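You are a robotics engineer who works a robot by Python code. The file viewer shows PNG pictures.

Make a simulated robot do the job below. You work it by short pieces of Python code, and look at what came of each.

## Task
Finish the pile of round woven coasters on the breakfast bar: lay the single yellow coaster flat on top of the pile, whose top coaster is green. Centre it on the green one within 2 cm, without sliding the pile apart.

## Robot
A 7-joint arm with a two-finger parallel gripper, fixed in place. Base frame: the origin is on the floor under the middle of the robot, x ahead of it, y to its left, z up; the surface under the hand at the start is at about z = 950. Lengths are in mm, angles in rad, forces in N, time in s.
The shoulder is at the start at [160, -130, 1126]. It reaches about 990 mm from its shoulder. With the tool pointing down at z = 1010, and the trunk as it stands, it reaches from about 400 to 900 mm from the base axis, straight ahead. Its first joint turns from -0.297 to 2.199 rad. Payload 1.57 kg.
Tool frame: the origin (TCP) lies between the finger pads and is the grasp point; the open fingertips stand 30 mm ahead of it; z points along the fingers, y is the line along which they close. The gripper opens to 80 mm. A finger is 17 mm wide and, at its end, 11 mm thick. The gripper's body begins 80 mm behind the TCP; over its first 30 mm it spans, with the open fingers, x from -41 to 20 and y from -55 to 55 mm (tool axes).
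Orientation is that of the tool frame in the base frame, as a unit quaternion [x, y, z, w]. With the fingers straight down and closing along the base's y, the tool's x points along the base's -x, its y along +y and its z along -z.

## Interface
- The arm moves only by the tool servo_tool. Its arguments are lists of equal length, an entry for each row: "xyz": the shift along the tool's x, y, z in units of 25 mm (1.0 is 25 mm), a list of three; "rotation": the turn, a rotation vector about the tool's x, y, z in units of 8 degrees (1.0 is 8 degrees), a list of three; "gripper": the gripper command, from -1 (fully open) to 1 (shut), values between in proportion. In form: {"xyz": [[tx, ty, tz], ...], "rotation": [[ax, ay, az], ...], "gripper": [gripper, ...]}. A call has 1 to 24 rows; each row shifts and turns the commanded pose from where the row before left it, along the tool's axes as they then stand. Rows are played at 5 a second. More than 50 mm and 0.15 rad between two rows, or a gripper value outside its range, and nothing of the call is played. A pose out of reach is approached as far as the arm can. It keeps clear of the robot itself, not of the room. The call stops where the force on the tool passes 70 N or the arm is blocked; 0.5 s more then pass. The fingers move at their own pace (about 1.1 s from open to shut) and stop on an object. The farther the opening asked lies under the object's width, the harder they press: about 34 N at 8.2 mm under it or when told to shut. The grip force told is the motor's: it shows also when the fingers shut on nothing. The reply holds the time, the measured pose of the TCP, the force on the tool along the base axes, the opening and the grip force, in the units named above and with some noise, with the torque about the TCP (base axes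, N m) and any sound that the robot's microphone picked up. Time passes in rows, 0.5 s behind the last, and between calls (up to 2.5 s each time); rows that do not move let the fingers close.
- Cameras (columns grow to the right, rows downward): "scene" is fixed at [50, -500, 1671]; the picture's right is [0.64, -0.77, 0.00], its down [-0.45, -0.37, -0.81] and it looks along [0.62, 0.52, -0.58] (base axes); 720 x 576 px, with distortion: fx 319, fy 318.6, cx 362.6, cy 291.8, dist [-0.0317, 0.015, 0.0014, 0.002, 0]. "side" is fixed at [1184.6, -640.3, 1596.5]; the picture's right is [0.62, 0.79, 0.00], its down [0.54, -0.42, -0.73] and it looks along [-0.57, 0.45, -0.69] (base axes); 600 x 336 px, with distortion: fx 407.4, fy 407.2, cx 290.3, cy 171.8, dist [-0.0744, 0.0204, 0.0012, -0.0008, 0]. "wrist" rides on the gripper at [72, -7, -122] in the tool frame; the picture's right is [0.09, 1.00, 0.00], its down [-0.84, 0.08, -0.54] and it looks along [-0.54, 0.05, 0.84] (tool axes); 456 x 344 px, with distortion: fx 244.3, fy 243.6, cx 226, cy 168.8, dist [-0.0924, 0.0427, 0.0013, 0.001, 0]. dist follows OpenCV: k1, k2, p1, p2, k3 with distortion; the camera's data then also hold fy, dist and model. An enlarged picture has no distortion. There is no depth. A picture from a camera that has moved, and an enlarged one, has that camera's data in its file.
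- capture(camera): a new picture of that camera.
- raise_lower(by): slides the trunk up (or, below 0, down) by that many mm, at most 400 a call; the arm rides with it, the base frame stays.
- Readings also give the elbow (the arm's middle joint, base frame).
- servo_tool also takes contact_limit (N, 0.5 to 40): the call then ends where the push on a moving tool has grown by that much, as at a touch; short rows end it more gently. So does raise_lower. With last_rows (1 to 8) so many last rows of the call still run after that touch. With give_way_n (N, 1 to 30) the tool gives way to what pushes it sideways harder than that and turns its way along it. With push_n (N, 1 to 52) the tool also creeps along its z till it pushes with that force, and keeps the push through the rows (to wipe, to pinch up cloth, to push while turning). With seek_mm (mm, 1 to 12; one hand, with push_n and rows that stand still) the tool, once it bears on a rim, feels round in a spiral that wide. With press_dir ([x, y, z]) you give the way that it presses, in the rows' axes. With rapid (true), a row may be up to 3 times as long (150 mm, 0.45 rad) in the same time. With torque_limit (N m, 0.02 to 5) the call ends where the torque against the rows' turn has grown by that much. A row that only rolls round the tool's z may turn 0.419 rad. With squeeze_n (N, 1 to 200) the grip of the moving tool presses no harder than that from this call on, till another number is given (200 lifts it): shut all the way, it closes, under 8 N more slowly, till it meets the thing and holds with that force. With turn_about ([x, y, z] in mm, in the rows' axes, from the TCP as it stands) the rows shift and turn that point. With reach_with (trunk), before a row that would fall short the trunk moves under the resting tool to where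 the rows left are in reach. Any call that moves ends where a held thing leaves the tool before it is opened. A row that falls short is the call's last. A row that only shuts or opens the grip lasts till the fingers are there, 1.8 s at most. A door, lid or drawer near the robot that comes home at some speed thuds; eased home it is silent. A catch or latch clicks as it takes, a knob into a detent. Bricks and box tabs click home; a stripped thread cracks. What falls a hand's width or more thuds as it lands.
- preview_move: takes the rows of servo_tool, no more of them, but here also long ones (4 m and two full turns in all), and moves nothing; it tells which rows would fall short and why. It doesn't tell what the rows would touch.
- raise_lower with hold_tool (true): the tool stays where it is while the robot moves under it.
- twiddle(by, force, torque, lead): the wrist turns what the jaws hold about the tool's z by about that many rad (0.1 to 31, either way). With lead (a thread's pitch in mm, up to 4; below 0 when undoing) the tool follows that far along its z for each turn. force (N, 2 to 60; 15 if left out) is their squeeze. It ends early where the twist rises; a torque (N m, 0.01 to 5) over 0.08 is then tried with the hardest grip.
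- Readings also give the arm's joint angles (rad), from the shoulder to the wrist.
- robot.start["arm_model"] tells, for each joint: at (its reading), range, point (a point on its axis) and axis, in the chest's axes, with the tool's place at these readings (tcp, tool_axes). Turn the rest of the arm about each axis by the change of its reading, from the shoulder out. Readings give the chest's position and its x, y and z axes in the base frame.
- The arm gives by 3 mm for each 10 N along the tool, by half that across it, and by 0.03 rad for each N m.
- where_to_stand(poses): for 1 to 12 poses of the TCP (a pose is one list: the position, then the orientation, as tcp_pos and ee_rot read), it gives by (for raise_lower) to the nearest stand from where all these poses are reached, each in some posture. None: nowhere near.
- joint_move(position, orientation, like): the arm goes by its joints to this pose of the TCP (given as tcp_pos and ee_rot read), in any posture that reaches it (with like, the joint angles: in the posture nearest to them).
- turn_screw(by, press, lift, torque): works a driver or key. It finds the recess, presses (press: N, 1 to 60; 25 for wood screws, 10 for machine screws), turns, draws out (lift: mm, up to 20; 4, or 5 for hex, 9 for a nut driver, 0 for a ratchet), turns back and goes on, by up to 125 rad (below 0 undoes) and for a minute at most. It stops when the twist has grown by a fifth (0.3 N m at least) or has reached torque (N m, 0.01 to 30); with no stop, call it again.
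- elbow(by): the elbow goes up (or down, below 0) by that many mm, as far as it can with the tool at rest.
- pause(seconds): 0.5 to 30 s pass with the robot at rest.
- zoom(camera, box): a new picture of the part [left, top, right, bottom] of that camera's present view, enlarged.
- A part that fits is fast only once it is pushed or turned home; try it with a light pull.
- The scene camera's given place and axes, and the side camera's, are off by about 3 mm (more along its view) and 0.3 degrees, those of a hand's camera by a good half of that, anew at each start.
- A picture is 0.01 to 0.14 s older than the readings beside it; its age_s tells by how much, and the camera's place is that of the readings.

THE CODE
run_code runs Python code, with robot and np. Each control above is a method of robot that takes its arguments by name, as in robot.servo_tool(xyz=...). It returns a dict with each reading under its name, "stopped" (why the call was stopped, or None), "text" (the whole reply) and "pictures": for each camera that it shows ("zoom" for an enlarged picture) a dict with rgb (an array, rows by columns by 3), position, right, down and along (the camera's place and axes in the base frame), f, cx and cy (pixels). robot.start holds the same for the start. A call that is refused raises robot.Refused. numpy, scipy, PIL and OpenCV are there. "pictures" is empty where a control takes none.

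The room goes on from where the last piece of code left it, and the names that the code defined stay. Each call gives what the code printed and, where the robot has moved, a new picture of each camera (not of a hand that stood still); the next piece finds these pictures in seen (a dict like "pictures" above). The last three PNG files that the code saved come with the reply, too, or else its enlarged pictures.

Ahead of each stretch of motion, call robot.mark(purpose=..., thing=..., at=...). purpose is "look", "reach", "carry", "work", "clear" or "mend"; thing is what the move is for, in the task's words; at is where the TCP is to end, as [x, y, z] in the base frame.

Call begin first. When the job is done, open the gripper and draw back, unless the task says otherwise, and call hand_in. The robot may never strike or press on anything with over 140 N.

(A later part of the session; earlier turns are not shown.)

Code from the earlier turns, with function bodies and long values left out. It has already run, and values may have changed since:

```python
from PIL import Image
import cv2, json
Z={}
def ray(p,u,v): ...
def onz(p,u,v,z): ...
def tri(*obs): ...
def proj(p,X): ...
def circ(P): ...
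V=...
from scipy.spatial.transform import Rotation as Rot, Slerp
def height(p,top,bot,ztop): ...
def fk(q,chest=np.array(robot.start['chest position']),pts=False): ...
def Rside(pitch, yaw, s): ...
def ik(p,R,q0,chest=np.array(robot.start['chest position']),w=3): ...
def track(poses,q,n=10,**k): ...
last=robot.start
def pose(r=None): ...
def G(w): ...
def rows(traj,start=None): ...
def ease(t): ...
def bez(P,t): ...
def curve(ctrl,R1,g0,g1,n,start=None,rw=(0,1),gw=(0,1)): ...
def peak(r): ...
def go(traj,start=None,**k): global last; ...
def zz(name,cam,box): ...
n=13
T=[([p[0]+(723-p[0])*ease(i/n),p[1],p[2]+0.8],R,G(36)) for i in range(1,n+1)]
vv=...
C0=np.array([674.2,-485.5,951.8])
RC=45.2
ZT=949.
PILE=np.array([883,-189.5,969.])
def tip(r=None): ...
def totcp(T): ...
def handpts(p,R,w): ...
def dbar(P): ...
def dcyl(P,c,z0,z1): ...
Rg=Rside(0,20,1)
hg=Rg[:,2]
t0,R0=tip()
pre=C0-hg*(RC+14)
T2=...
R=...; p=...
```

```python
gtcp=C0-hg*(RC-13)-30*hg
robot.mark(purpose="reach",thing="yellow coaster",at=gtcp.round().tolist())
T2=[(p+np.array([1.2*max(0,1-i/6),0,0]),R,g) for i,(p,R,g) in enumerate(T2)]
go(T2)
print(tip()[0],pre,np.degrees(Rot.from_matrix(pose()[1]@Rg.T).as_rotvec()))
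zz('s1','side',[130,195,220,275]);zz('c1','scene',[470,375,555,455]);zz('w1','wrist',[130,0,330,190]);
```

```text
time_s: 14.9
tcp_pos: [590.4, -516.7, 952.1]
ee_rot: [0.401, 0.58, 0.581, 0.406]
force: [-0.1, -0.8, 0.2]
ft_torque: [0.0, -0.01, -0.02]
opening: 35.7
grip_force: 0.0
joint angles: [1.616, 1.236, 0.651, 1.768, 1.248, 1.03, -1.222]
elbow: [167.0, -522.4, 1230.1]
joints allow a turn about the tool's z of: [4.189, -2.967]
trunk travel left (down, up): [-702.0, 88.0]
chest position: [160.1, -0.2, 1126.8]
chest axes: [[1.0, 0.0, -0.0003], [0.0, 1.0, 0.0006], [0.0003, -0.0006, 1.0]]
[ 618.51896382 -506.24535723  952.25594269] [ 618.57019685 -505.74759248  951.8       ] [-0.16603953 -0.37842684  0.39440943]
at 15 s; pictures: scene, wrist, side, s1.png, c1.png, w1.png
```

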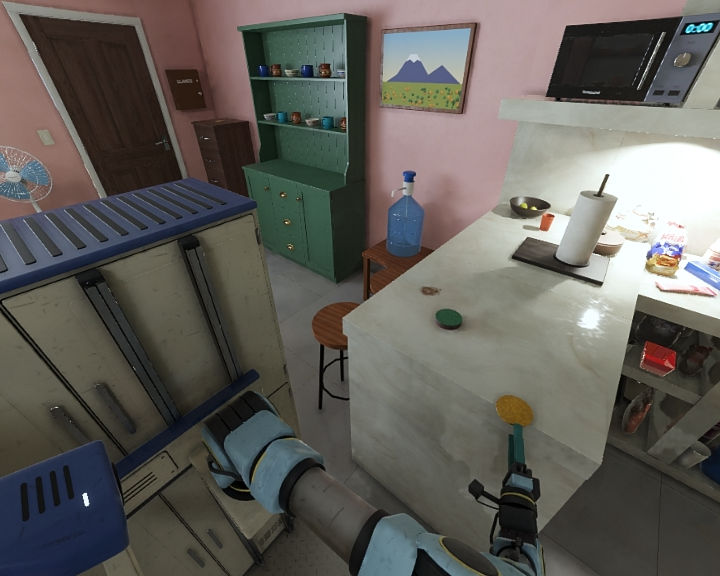

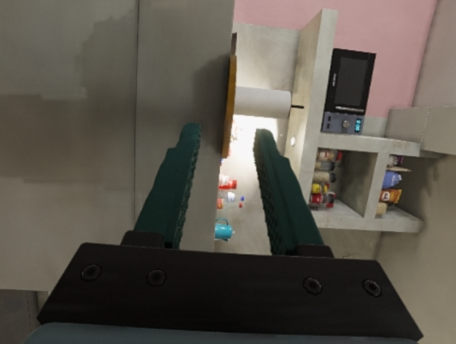

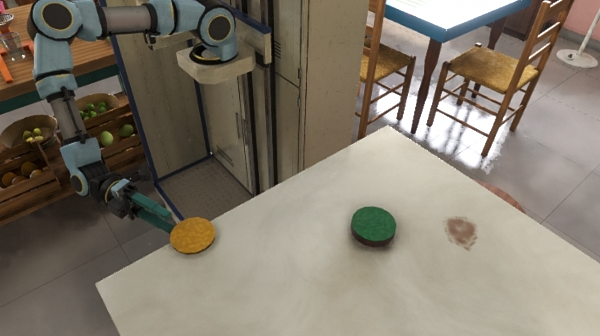

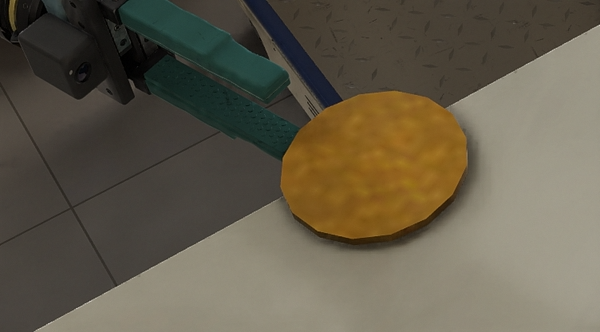

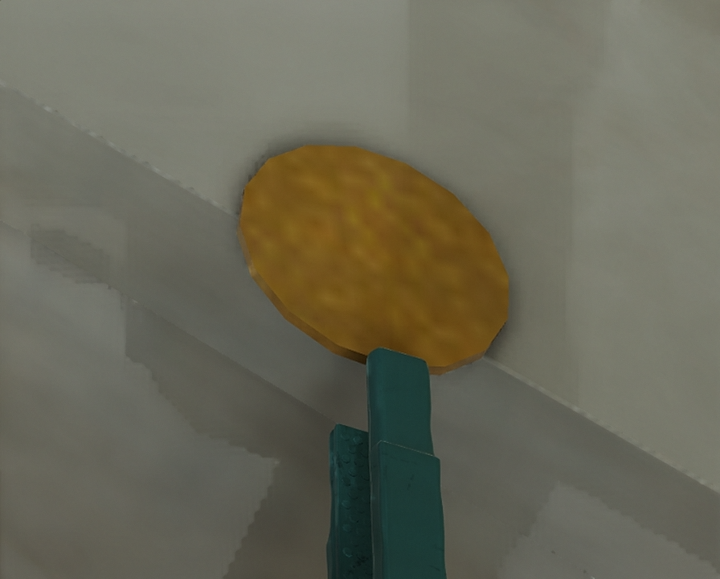

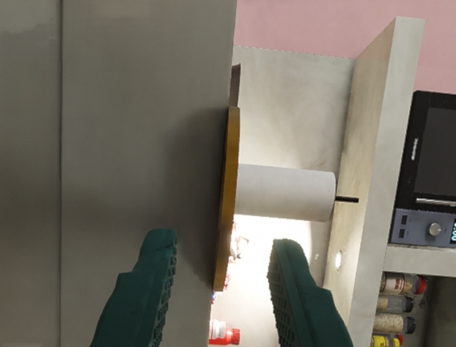

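```python
p,R=pose()
vv=[(392,91),(427,97),(454,116),(468,144),(466,177),(450,204),(425,223),(394,234),(356,239),(319,231),(292,211),(281,183),(283,152),(299,126),(325,107),(356,95)]
vv=[(392,91),(427,97),(454,116),(467,141),(466,169),(451,196),(426,219),(394,234),(356,239),(319,231),(292,211),(280,185),(283,157),(298,131),(324,109),(356,95)]
print(circ([onz(Z['s1'],*uv,951.5) for uv in vv]))
OC=np.array([2.2,1.7,2.5]);OS=np.array([2.1,0,2.5])
for n,o in (('w1',0),('s1',OS),('c1',OC)):
    print(n,[proj(Z[n],p+R@np.array([x,y,30])-o).round() for x in (6.5,-6.5) for y in (-29,-18,18,29)])
# rim in the wrist picture
for a in (90,120,150,180,210,240):
    d=np.array([np.cos(np.radians(a)),np.sin(np.radians(a)),0])*RC
    print(a,proj(Z['w1'],np.r_[C0[:2],949]+d).round(1),proj(Z['w1'],np.r_[C0[:2],954]+d).round(1))
w=zz('w2','wrist',[190,95,270,165])
im=Image.fromarray(w['rgb']).resize((912,2*w['rgb'].shape[0]),Image.BICUBIC);a=np.array(im)
for t in np.radians(np.arange(90,270,6)):
    for z in (949,954):
        u=proj(w,[C0[0]+RC*np.cos(t),C0[1]+RC*np.sin(t),z])*2+.5;cv2.circle(a,tuple(int(round(x)) for x in u),2,(255,0,0),-1)
for y in (-17.85,17.85):
    for x in (6.5,-6.5):
        u=proj(w,p+R@np.array([x,y,30]))*2+.5;cv2.circle(a,tuple(int(round(x)) for x in u),2,(255,0,255),-1)
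Image.fromarray(a).save('w2.png')
```

```text
(array([ 671.4, -484.4]), np.float64(45.1), np.float64(0.21))
w1 [array([151., 227.]), array([180., 230.]), array([274., 238.]), array([303., 240.]), array([151., 258.]), array([179., 260.]), array([269., 268.]), array([296., 270.])]
s1 [array([304., 144.]), array([299., 130.]), array([285.,  84.]), array([280.,  69.]), array([286., 161.]), array([281., 148.]), array([266., 101.]), array([261.,  86.])]
c1 [array([334., 439.]), array([342., 421.]), array([371., 362.]), array([380., 343.]), array([374., 450.]), array([383., 433.]), array([413., 374.]), array([422., 355.])]
90 [225.8 102.4] [236.1 103.5]
120 [227.2 104.1] [238.6 105.3]
150 [225.7 137.8] [237.9 139.1]
180 [221.3 194.7] [233.7 195.9]
210 [216.1 249.8] [227.7 250.8]
240 [212.1 281.9] [222.6 282.8]
at 15 s; pictures: w2.png
```

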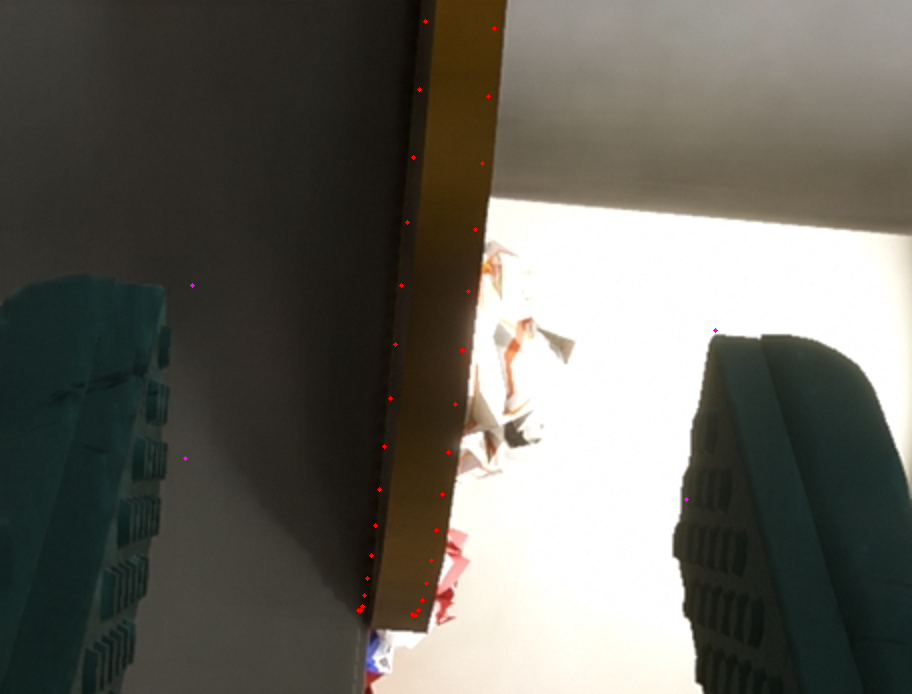

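```python
t0,R0=tip()
gt=C0-hg*(RC-13);gt[2]=953.3
T=totcp(curve([gt],Rg,G(36),G(36),6,start=(t0,R0)))
T+= [(T[-1][0],Rg,1.0)]
go(T,squeeze_n=18)
print(tip()[0],gt,np.degrees(Rot.from_matrix(pose()[1]@Rg.T).as_rotvec()))
zz('s1','side',[130,195,220,275]);zz('c1','scene',[470,375,555,455]);zz('w1','wrist',[150,10,310,170]);
```

```text
time_s: 18.5
tcp_pos: [616.3, -506.1, 952.0]
ee_rot: [0.406, 0.577, 0.581, 0.407]
force: [-0.6, 0.2, 3.9]
ft_torque: [0.01, -0.12, -0.01]
opening: 4.7
grip_force: 17.3
joint angles: [1.583, 1.25, 0.679, 1.765, 1.29, 0.988, -1.237]
elbow: [181.1, -523.3, 1227.0]
joints allow a turn about the tool's z of: [4.189, -2.967]
trunk travel left (down, up): [-702.0, 88.0]
chest position: [159.9, 0.0, 1126.9]
chest axes: [[1.0, 0.0, -0.0002], [0.0, 1.0, 0.0005], [0.0002, -0.0005, 1.0]]
[ 644.51598941 -495.91023502  952.16319089] [ 643.94189761 -496.51304862  953.3       ] [ 0.21891619 -0.25215624 -0.14327777]
at 19 s; pictures: scene, wrist, side, s1.png, c1.png, w1.png
```

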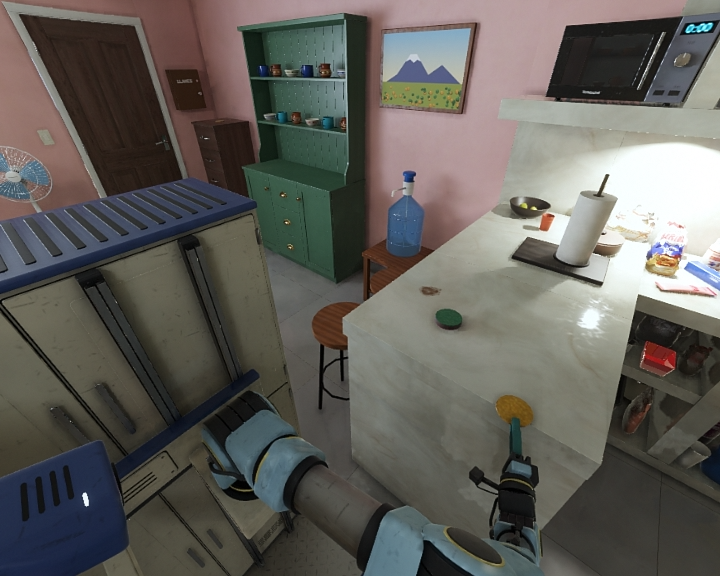

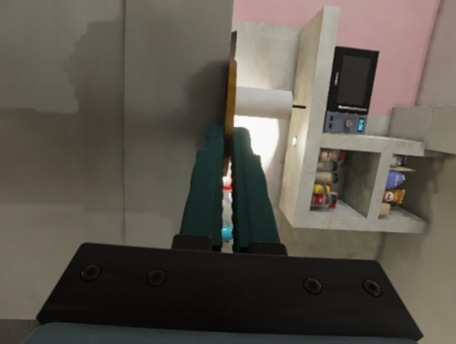

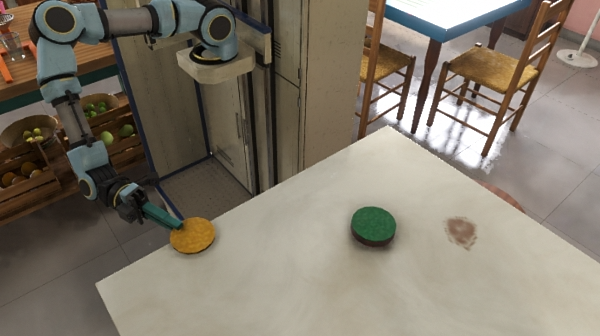

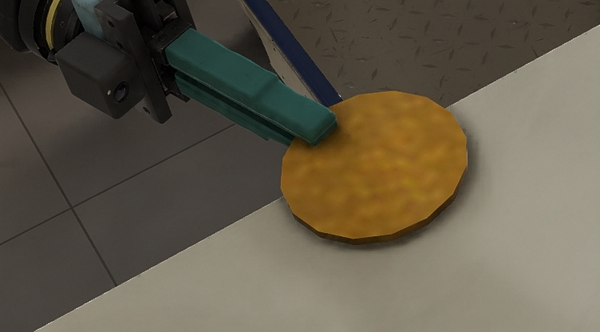

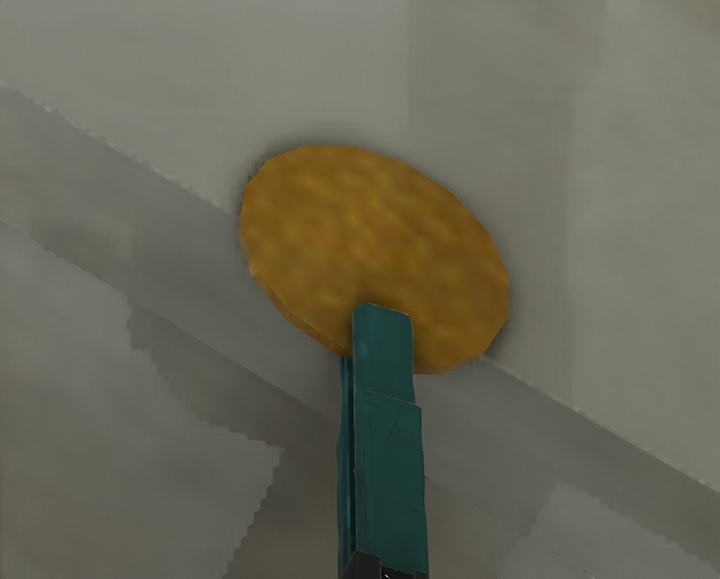

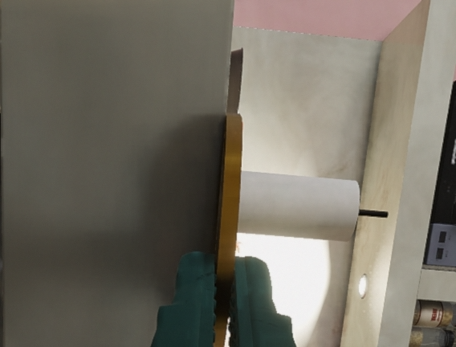

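```python
p,R=pose();cT=R.T@(np.r_[C0[:2],952.3]-p);cT[1]=0;print(cT)
Rp=Rside(26,35,1);h=np.array([np.cos(np.radians(35)),np.sin(np.radians(35)),0]);lat=np.array([-h[1],h[0],0])
farT=cT+np.array([0,-2.5,RC])
F=PILE+h*(RC-7)
pp=F+[0,0,11]-Rp@farT;tp=pp+30*Rp[:,2];print(pp,tp)
t0,R0=tip()
T3=totcp(curve([t0+[0,0,85],t0+[30,70,125],tp-h*40+[0,-40,55],tp+[0,0,40],tp],Rp,1,1,22,start=(t0,R0),rw=(0.12,0.8)))
ring=np.array([cT+[RC*np.cos(a),-2.5,RC*np.sin(a)] for a in np.linspace(0,6.28,24)])
for p,R,g in T3:
    Fi,B=handpts(p,R,5);Cc=p+ring@R.T;print((p+30*R[:,2]).round(),round(dbar(Fi),1),round(dbar(B),1),round(dbar(Cc),1),round(dcyl(Cc,PILE,949,969),1))
print(peak(rows(T3)),robot.preview_move(**rows(T3))['text'])
q=track([(p,R) for p,R,g in T3[1::4]],np.array(last['joint angles']),n=4)
```

```text
[-0.29134244  0.         61.45546342]
[ 836.49725628 -221.70590825 1029.00166293] [ 858.5847257  -206.24009567 1015.85052852]
[ 645. -496.  955.] 13.1 105.4 3.2 272.2
[ 645. -495.  962.] 12.9 105.2 10.7 271.8
[ 646. -494.  974.] 16.6 104.4 22.3 270.0
[ 648. -489.  989.] 27.9 102.0 36.7 265.4
[ 653. -481. 1005.] 42.6 97.0 51.3 256.6
[ 662. -467. 1020.] 57.4 91.0 64.3 242.6
[ 674. -450. 1032.] 69.8 85.5 74.2 224.2
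[ 688. -431. 1042.] 79.8 81.4 80.9 202.5
[ 704. -409. 1050.] 87.2 79.7 85.0 178.8
[ 721. -387. 1055.] 92.6 81.1 86.9 154.1
[ 739. -364. 1058.] 96.2 86.0 87.0 129.3
[ 757. -341. 1060.] 98.3 92.9 85.7 105.4
[ 775. -318. 1061.] 99.0 97.7 83.2 83.6
[ 792. -296. 1060.] 98.3 101.3 79.7 65.9
[ 808. -276. 1058.] 96.4 103.0 75.5 55.8
[ 823. -257. 1054.] 93.1 102.3 70.5 50.5
[ 836. -239. 1050.] 88.4 99.0 64.9 44.9
[ 846. -225. 1043.] 82.0 92.9 58.3 38.3
[ 854. -214. 1035.] 73.7 84.7 50.1 30.1
[ 858. -208. 1026.] 64.5 75.4 40.8 20.8
[ 859. -206. 1018.] 57.3 68.2 33.6 13.6
[ 859. -206. 1016.] 54.7 65.6 31.0 11.0
(np.float64(29.4), np.float64(0.053)) every row is in reach
[ 616. -506.  962.] [ 1.59  1.23  0.69  1.78  1.3   0.98 -1.23] 0.0 elbow [ 178. -520. 1233.]
[ 634. -479. 1021.] [ 1.57  1.07  0.74  1.87  1.34  0.91 -1.17] 0.0 elbow [ 187. -497. 1294.]
[ 695. -400. 1061.] [ 1.41  0.9   0.79  1.91  1.38  0.74 -1.05] 0.0 elbow [ 240. -454. 1355.]
[ 769. -311. 1071.] [ 1.15  0.82  0.77  1.84  1.31  0.58 -0.83] 0.0 elbow [ 314. -404. 1381.]
[ 824. -240. 1056.] [ 0.94  0.86  0.75  1.75  1.3   0.46 -0.74] 0.0 elbow [ 371. -375. 1369.]
[ 836. -222. 1029.] [ 0.92  0.93  0.78  1.74  1.36  0.39 -0.84] 0.0 elbow [ 388. -383. 1344.]
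at 19 s; pictures: scene, wrist, side
```

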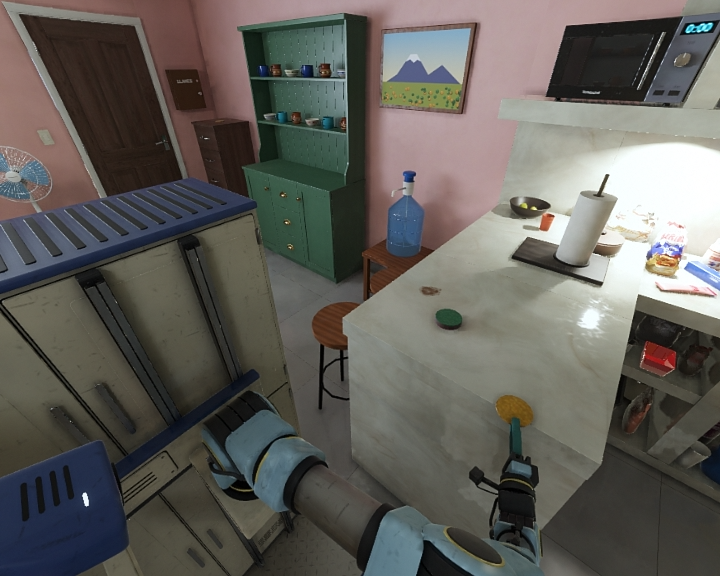

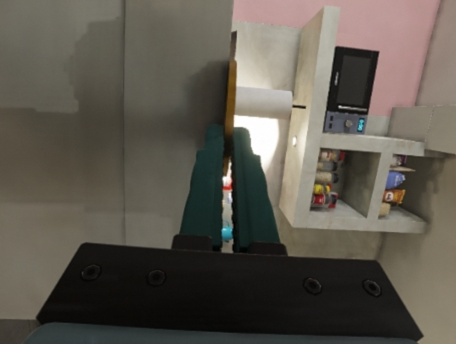

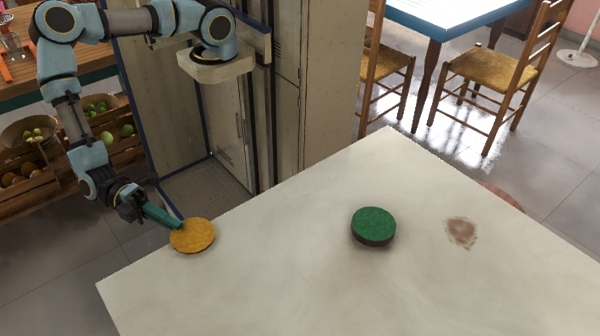

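```python
YAW=40
Rp=Rside(26,YAW,1);h=np.array([np.cos(np.radians(YAW)),np.sin(np.radians(YAW)),0]);lat=np.array([-h[1],h[0],0])
F=PILE+h*(RC-7)
pp=F+[0,0,11]-Rp@farT;tp=pp+30*Rp[:,2]
t0,R0=tip()
T3=totcp(curve([t0+[0,0,70],t0+[30,70,100],tp-h*40+[0,-40,40],tp+[0,0,30],tp],Rp,1,1,20,start=(t0,R0),rw=(0.12,0.85)))
print(min(dcyl(p+ring@R.T,PILE,949,969) for p,R,g in T3),min(dbar(handpts(p,R,5)[1]) for p,R,g in T3))
robot.mark(purpose="carry",thing="yellow coaster",at=(pp-[0,0,10]).round().tolist())
go(T3)
print(tip()[0],tp,np.degrees(Rot.from_matrix(pose()[1]@Rp.T).as_rotvec()))
zz('s1','side',[323,180,413,260]);zz('c1','scene',[415,275,490,350]);zz('w1','wrist',[60,10,310,200]);
```

```text
11.04507511403699 60.983491433254734
time_s: 22.9
tcp_pos: [838.3, -226.4, 1028.2]
ee_rot: [0.36, 0.77, 0.478, 0.223]
force: [0.3, 1.0, 0.1]
ft_torque: [-0.02, -0.01, 0.01]
opening: 4.7
grip_force: 17.3
joint angles: [0.871, 0.925, 0.696, 1.663, 1.189, 0.518, -0.686]
elbow: [398.0, -375.3, 1344.3]
joints allow a turn about the tool's z of: [3.665, -4.189]
trunk travel left (down, up): [-702.0, 88.0]
chest position: [160.4, 0.2, 1126.8]
chest axes: [[1.0, 0.0001, -0.0006], [-0.0001, 1.0, 0.0003], [0.0006, -0.0003, 1.0]]
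[ 858.91270314 -209.14550246 1014.88088653] [ 860.13662866 -208.30432591 1015.85052852] [-0.19710341  0.30124408 -0.08880691]
at 23 s; pictures: scene, wrist, side, s1.png, c1.png, w1.png
```

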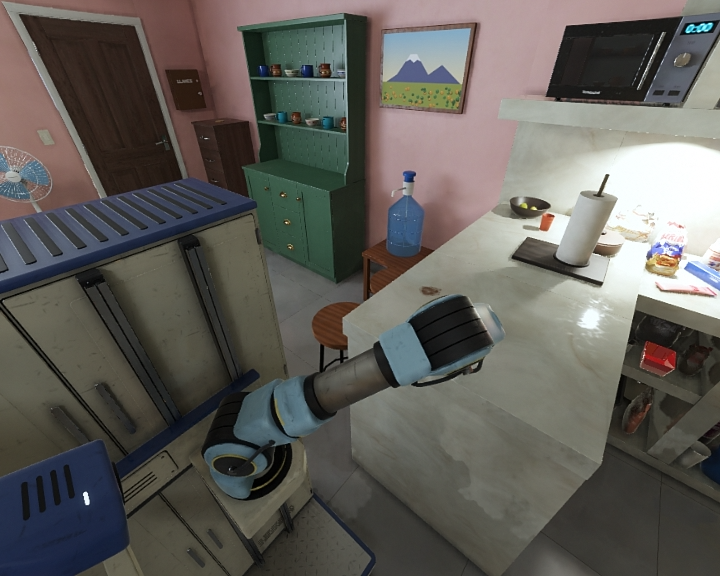

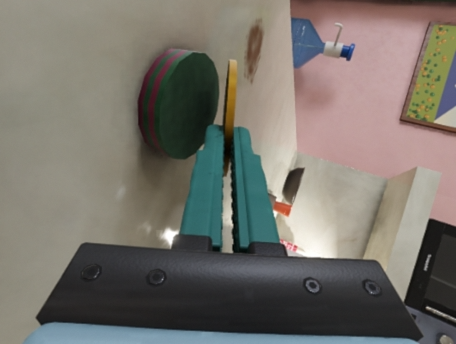

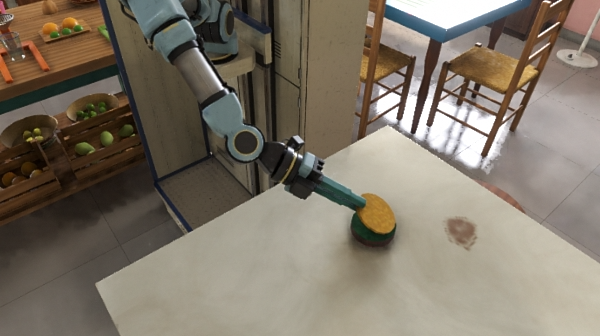

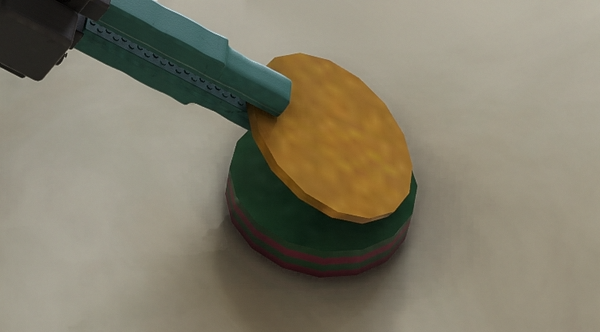

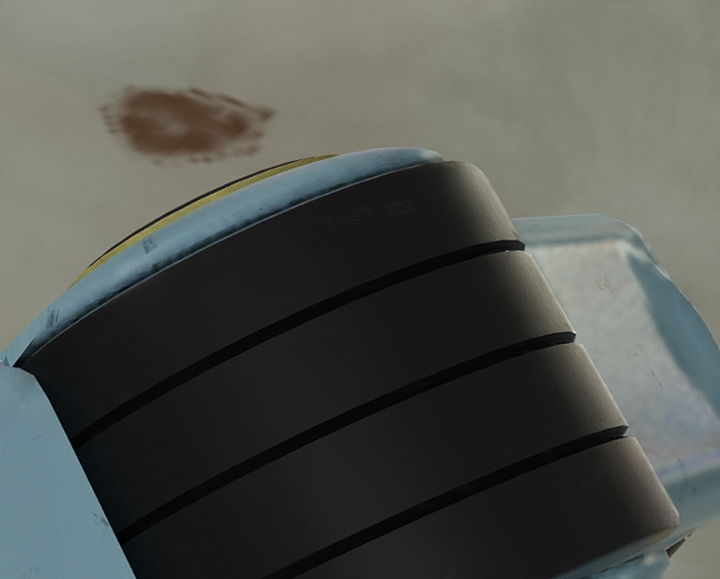

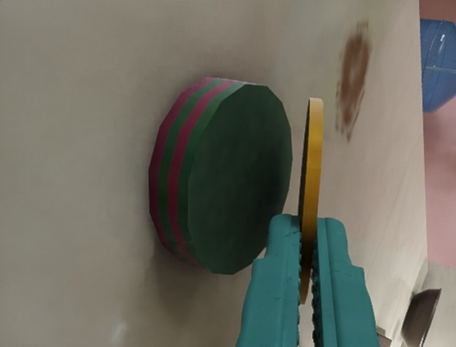

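```python
p,R=pose()
w=zz('w2','wrist',[125,40,255,170])
def overlay(w,name,sets,k=2,gain=1):
    a=np.array(Image.fromarray(w['rgb']).resize((k*w['rgb'].shape[1],k*w['rgb'].shape[0]),Image.BICUBIC));a=np.clip(a*float(gain),0,255).astype(np.uint8)
    for P,c in sets:
        for X in P:
            u=proj(w,X)*k+(k-1)/2;cv2.circle(a,tuple(int(round(x)) for x in u),2,c,-1)
    Image.fromarray(a).save(name+'.png')
an=np.linspace(0,2*np.pi,48,endpoint=False);U=np.c_[np.cos(an),np.sin(an),0*an]*RC
top=p+(cT+np.c_[U[:,0],0*an+2.5,U[:,1]])@R.T
overlay(w,'w2o',[(PILE+U,(255,0,0)),(PILE+U-[0,0,20],(0,0,255)),(top,(255,0,255))],k=3,gain=1.5)
overlay(Z['s1'],'s1o',[(PILE+U-OS,(255,0,0)),(top-OS,(255,0,255))],k=2,gain=1.3)
vv=[(247,83),(225,98),(205,128),(191,170),(187,215),(194,252),(210,273),(234,274),(267,85),(283,102),(291,131),(292,166),(285,201)]
for z in (966,968,969,970,972): print(z,circ([onz(Z['w1'],*uv,z) for uv in vv]))
```

```text
966 (array([ 889.8, -187.6]), np.float64(47.2), np.float64(0.46))
968 (array([ 886.5, -188.6]), np.float64(46.4), np.float64(0.46))
969 (array([ 884.8, -189.1]), np.float64(45.9), np.float64(0.45))
970 (array([ 883.2, -189.6]), np.float64(45.5), np.float64(0.45))
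972 (array([ 879.9, -190.7]), np.float64(44.7), np.float64(0.44))
at 23 s; pictures: w2.png, w2o.png, s1o.png
```

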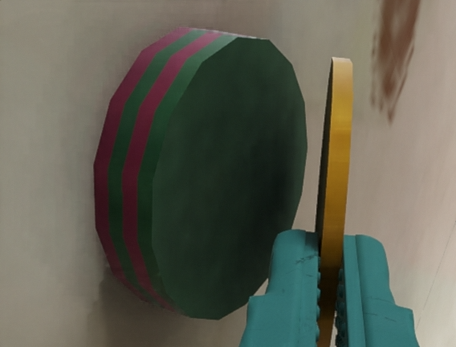

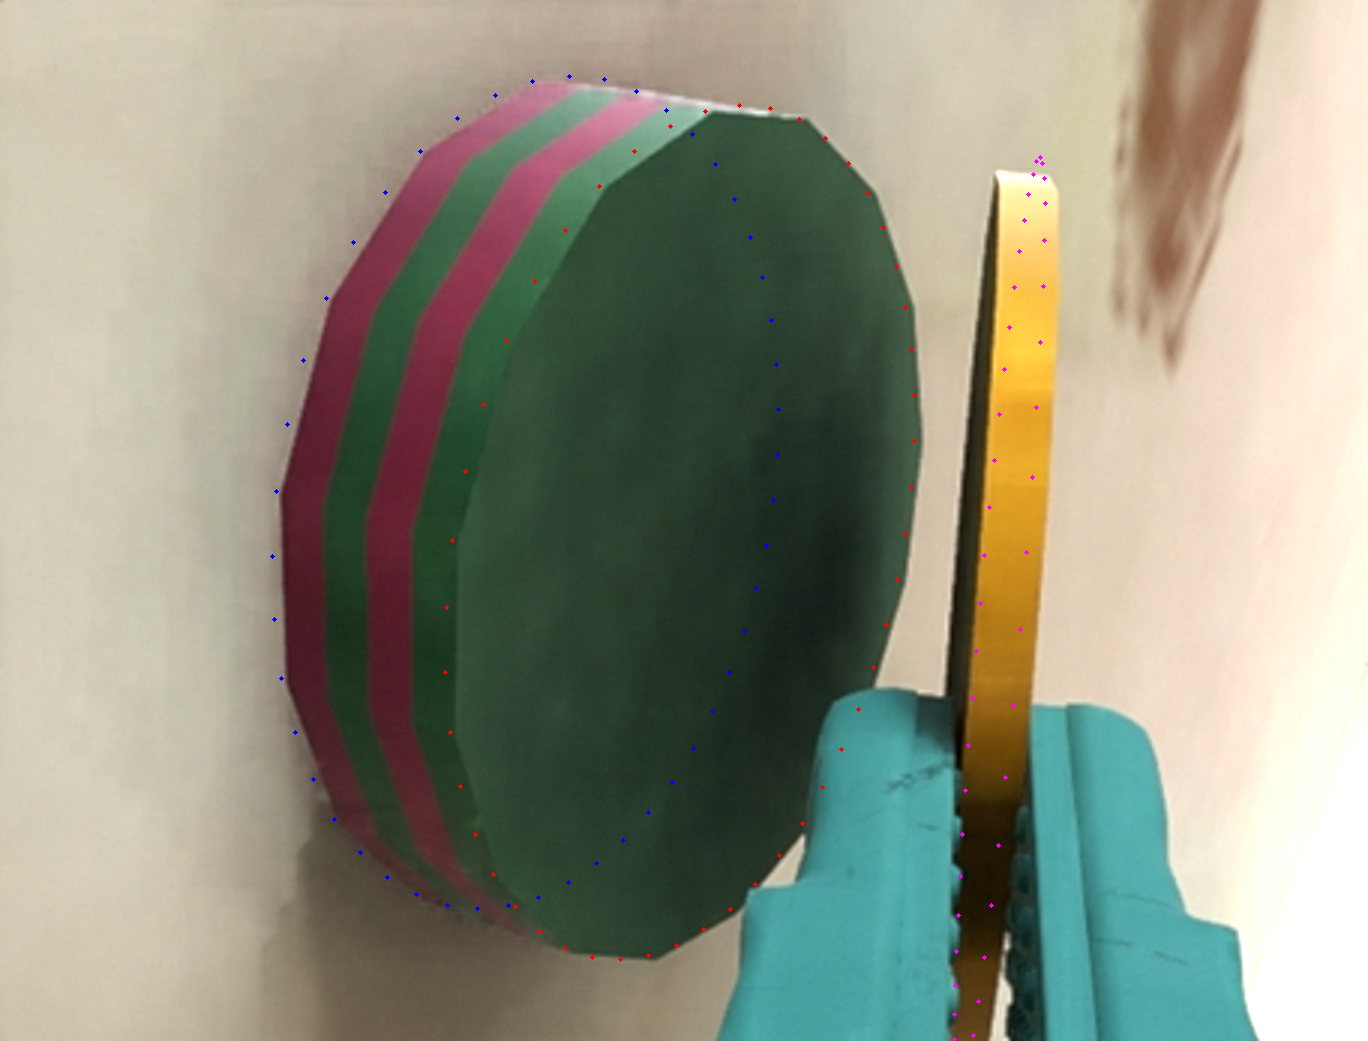

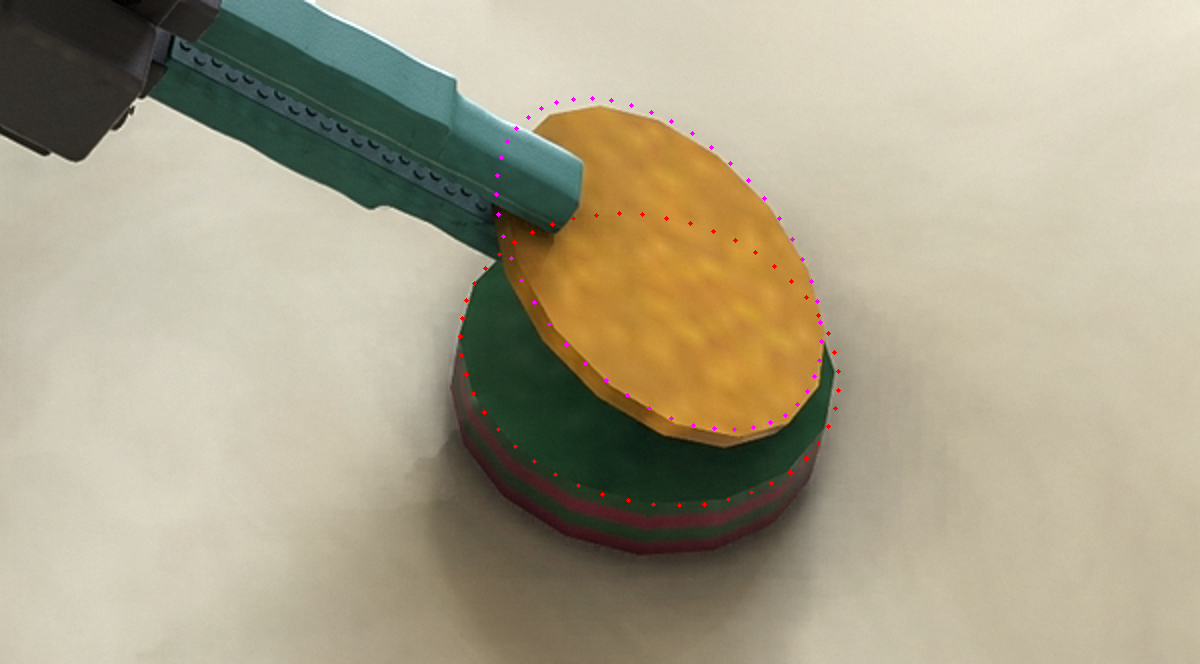

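```python
PILE=np.array([883.2,-189.6,970.]);up=np.array([0,0,1.])
F=PILE+h*(RC-7)+lat*0.8
pd=F+up*1.0-Rp@farT
T=curve([pd],Rp,1,1,5)
W=20
T+=[(pd,Rp,G(W))]
a0=26-np.degrees((W-4.7)/2/(2*RC));n=10
for i in range(1,n+1):
    u=ease(i/n);a=np.radians(a0*(1-u)-1.2*u);ov=13.4+(4.0-13.4)*u
    rim=F-h*2*RC*np.cos(a)+up*2*RC*np.sin(a)
    lt=rim+ov*Rp[:,2]
    pc=lt-Rp@np.array([cT[0],-W/2,30]);T.append((pc,Rp,G(W)))
    Fi,B=handpts(pc,Rp,W);print(round((lt-PILE)@h,1),round(lt[2],1),round(dcyl(Fi,PILE,949,970),1),round(dbar(Fi),1),round(dbar(B),1))
assert min(dbar(np.vstack(handpts(p,R,W))) for p,R,g in T)>4 and min(dcyl(handpts(p,R,W)[0],PILE,949,970) for p,R,g in T)>2.5
robot.mark(purpose="carry",thing="yellow coaster",at=T[-1][0].round().tolist())
go(T)
print(pose()[0],T[-1][0])
zz('s1','side',[323,180,413,260]);zz('w1','wrist',[140,10,330,190]);
```

```text
-34.7 995.9 16.1 37.1 54.7
-36.2 993.7 13.8 34.8 52.5
-38.3 990.4 10.5 31.5 49.2
-40.7 986.3 6.5 27.5 45.1
-43.0 981.8 3.8 23.0 40.6
-45.0 977.3 5.2 18.4 36.1
-46.6 973.1 3.7 14.2 31.9
-47.7 969.6 3.1 10.7 28.4
-48.4 967.2 3.7 8.3 26.0
-48.6 966.4 3.9 7.5 25.1
time_s: 26.4
tcp_pos: [829.5, -234.6, 988.5]
ee_rot: [0.36, 0.768, 0.481, 0.224]
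force: [-0.5, -0.1, 0.1]
ft_torque: [-0.01, 0.01, 0.04]
opening: 19.7
grip_force: 0.1
joint angles: [0.913, 1.012, 0.723, 1.681, 1.216, 0.49, -0.805]
elbow: [401.3, -398.6, 1317.5]
joints allow a turn about the tool's z of: [3.84, -4.014]
trunk travel left (down, up): [-702.0, 88.0]
chest position: [160.4, 0.2, 1126.6]
chest axes: [[1.0, 0.0, -0.0006], [0.0, 1.0, 0.0003], [0.0006, -0.0003, 1.0]]
[ 829.5 -234.6  988.5] [ 827.98286344 -234.50803254  988.49239552]
at 26 s; pictures: scene, wrist, side, s1.png, w1.png
```

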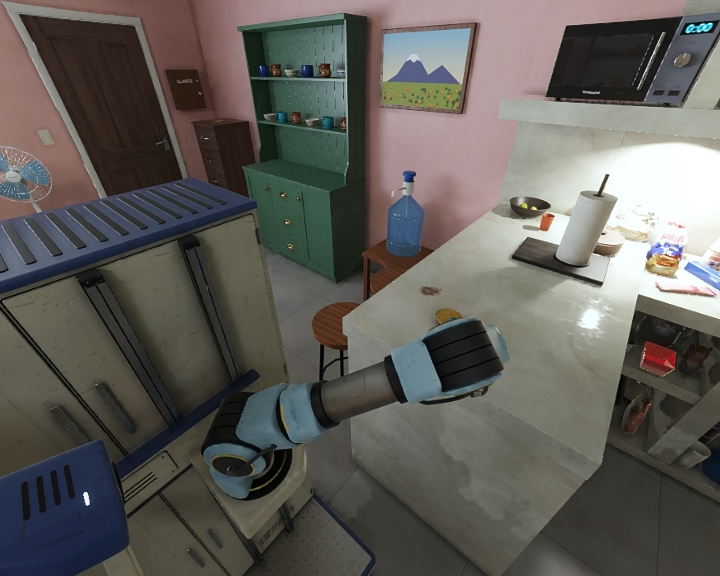

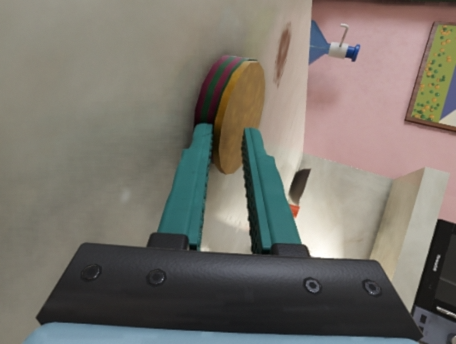

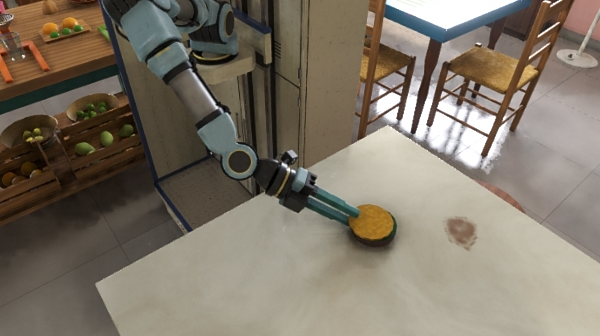

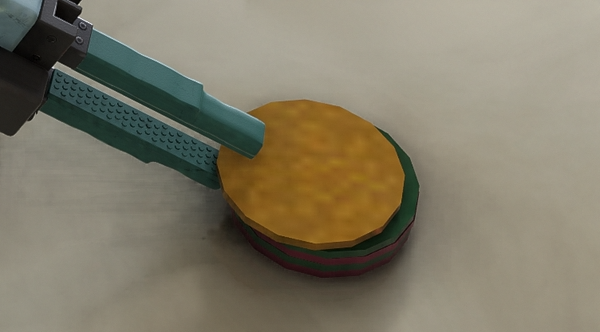

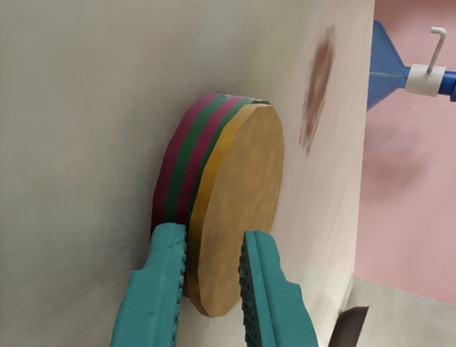

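```python
def outline(w,lo_h,hi_h,smin):
    hsv=cv2.cvtColor(w['rgb'],cv2.COLOR_RGB2HSV);m=((hsv[...,0]>=lo_h)&(hsv[...,0]<=hi_h)&(hsv[...,1]>smin)).astype(np.uint8)
    c=max(cv2.findContours(m,cv2.RETR_EXTERNAL,cv2.CHAIN_APPROX_NONE)[0],key=cv2.contourArea);return cv2.convexHull(c)[:,0]
vv=[(268,102),(303,99),(339,106),(372,123),(395,148),(405,177),(401,206),(382,229),(352,241),(313,243),(274,233),(241,213),(221,184),(218,154)]
c=circ([onz(Z['s1'],*uv,971.6) for uv in vv]);g=circ([onz(Z['sg'],*uv,966.5) for uv in V['sg']]);print(c,g,c[0]-g[0],np.linalg.norm(c[0]-g[0]))
overlay(Z['s1'],'s1o',[([onz(Z['sg'],*uv,966.5) for uv in V['sg']],(255,0,0))],k=2,gain=1.5)
w=zz('w2','wrist',[185,95,265,180]);overlay(w,'w2',[],k=2,gain=1.6)
```

```text
(array([ 876.2, -194.4]), np.float64(45.1), np.float64(0.35)) (array([ 880.9, -190. ]), np.float64(45.1), np.float64(0.44)) [-4.7 -4.4] 6.438167441127903
at 26 s; pictures: s1o.png, w2.png
```

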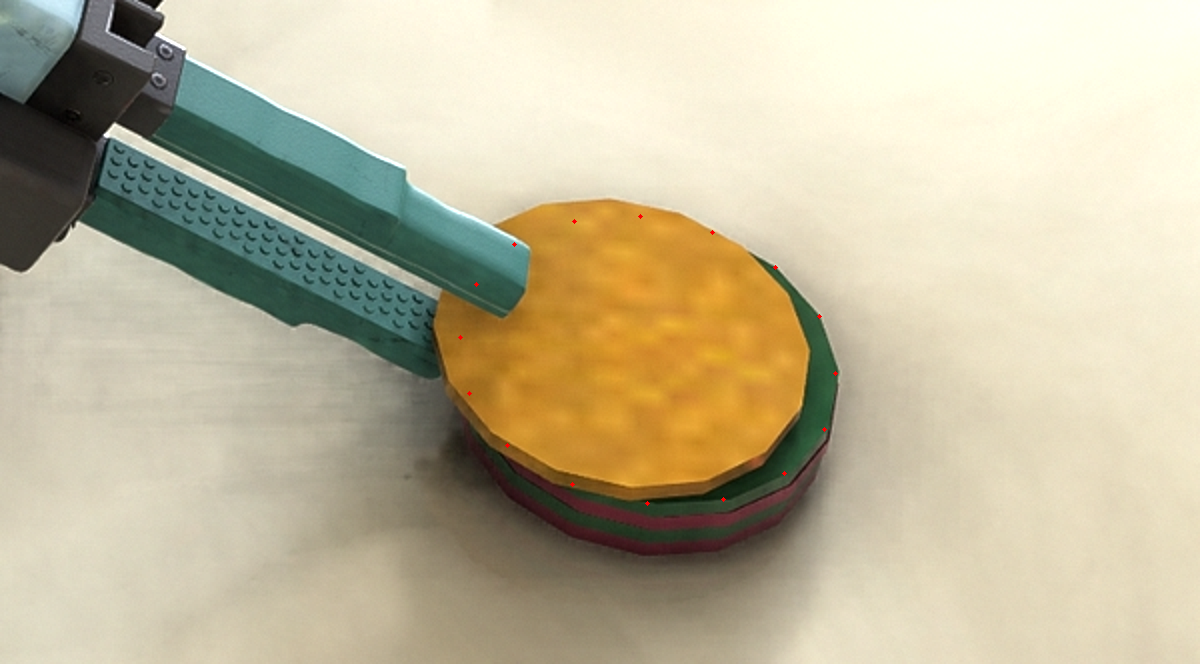

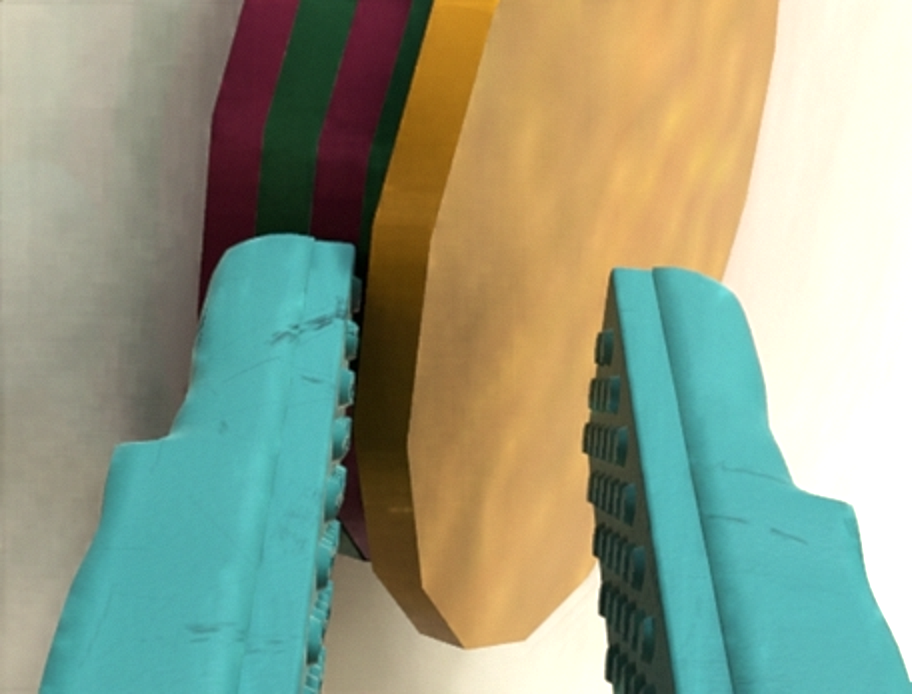

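```python
p,R=pose()
end=p-h*100+up*85
T=curve([p-h*45-up*1,p-h*75+up*15,end],R,G(W),-1,12,gw=(0.55,1))
for pc,Rc,g in T:
    Fi,B=handpts(pc,Rc,40*(1-g));print(round((pc-p)@h,1),round(pc[2]-p[2],1),round(dbar(Fi),1),round(dbar(B),1))
assert min(dbar(handpts(pc,Rc,40*(1-g))[0]) for pc,Rc,g in T)>5
robot.mark(purpose="clear",thing="yellow coaster",at=end.round().tolist())
go(T)
zz('s1','side',[333,190,413,260]);zz('c1','scene',[415,285,485,350]);zz('w1','wrist',[120,0,280,130]);
```

```text
-2.8 -0.0 7.4 24.9
-10.6 0.1 7.6 25.1
-22.3 1.2 8.7 26.2
-36.6 4.7 12.1 29.6
-51.7 11.8 19.3 36.8
-65.4 23.0 30.4 47.9
-76.6 36.7 42.1 61.6
-85.3 51.0 51.4 75.9
-91.7 64.2 59.7 89.2
-96.3 75.1 65.6 100.0
-99.0 82.4 67.8 107.3
-100.0 85.0 65.5 109.9
time_s: 29.4
tcp_pos: [753.0, -300.7, 1073.7]
ee_rot: [0.36, 0.768, 0.479, 0.225]
force: [-1.0, 0.4, -0.2]
ft_torque: [0.02, -0.01, 0.0]
opening: 79.5
grip_force: 0.1
joint angles: [1.1, 0.768, 0.7, 1.81, 1.114, 0.684, -0.656]
elbow: [315.8, -388.9, 1396.1]
joints allow a turn about the tool's z of: [3.665, -4.189]
trunk travel left (down, up): [-702.0, 88.0]
chest position: [160.3, 0.2, 1126.8]
chest axes: [[1.0, 0.0, -0.0005], [0.0, 1.0, 0.0003], [0.0005, -0.0003, 1.0]]
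at 29 s; pictures: scene, wrist, side, s1.png, c1.png, w1.png
```

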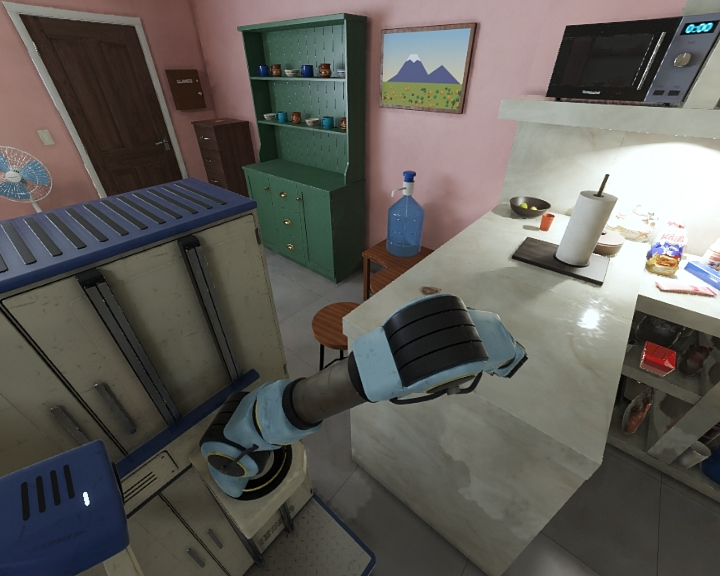

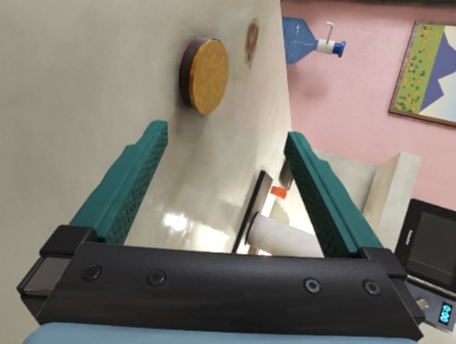

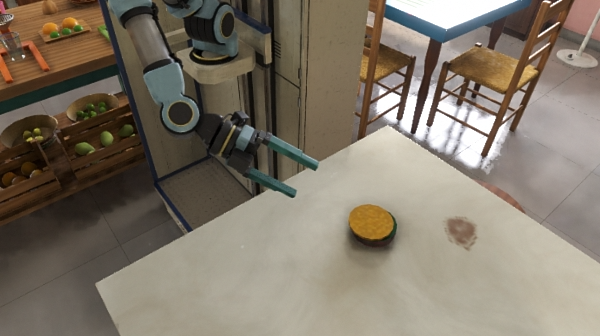

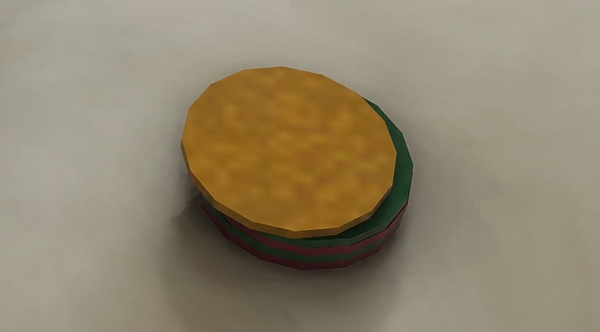

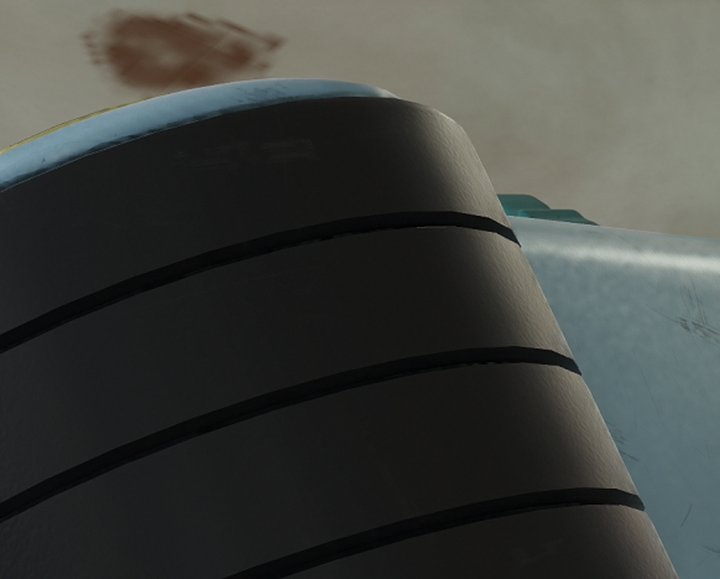

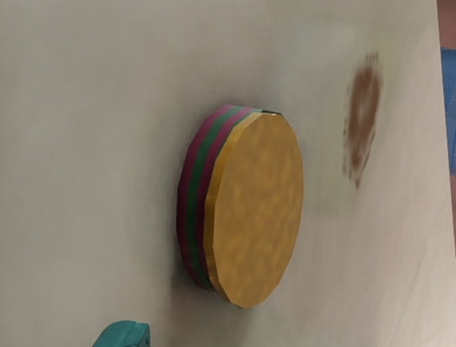

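```python
vv=[(282,66),(323,74),(359,93),(385,121),(397,153),(393,185),(372,212),(338,228),(296,232),(252,223),(215,202),(190,173),(181,141),(189,109),(211,84),(244,69)]
c=circ([onz(Z['s1'],*uv,971.6) for uv in vv]);g=circ([onz(Z['sg'],*uv,966.5) for uv in V['sg']]);print(c,g,np.linalg.norm(c[0]-g[0]))
a=np.hstack([Z[k]['rgb'][120:280,300:440] for k in ('sg','s1')]);a=np.clip(a*1.7,0,255).astype(np.uint8)
Image.fromarray(a).resize((a.shape[1]*4,a.shape[0]*4),Image.BICUBIC).save('cmp.png')
for k in ('sg','s1'):
    H=outline(Z[k],50,90,70);print(k,H[H[:,0].argmax()])
```

```text
(array([ 876.3, -194.5]), np.float64(45.3), np.float64(0.21)) (array([ 880.9, -190. ]), np.float64(45.1), np.float64(0.44)) 6.435060217278484
sg [409 163]
s1 [412 164]
at 29 s; pictures: cmp.png
```

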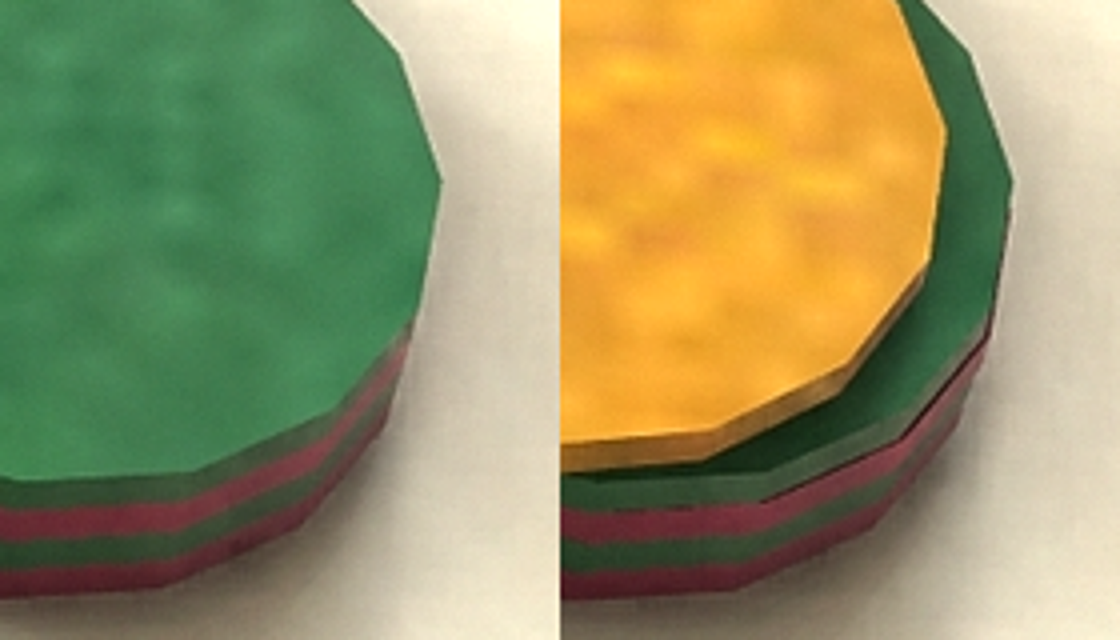

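Request:
hand_in()

```text
Handed in.
```

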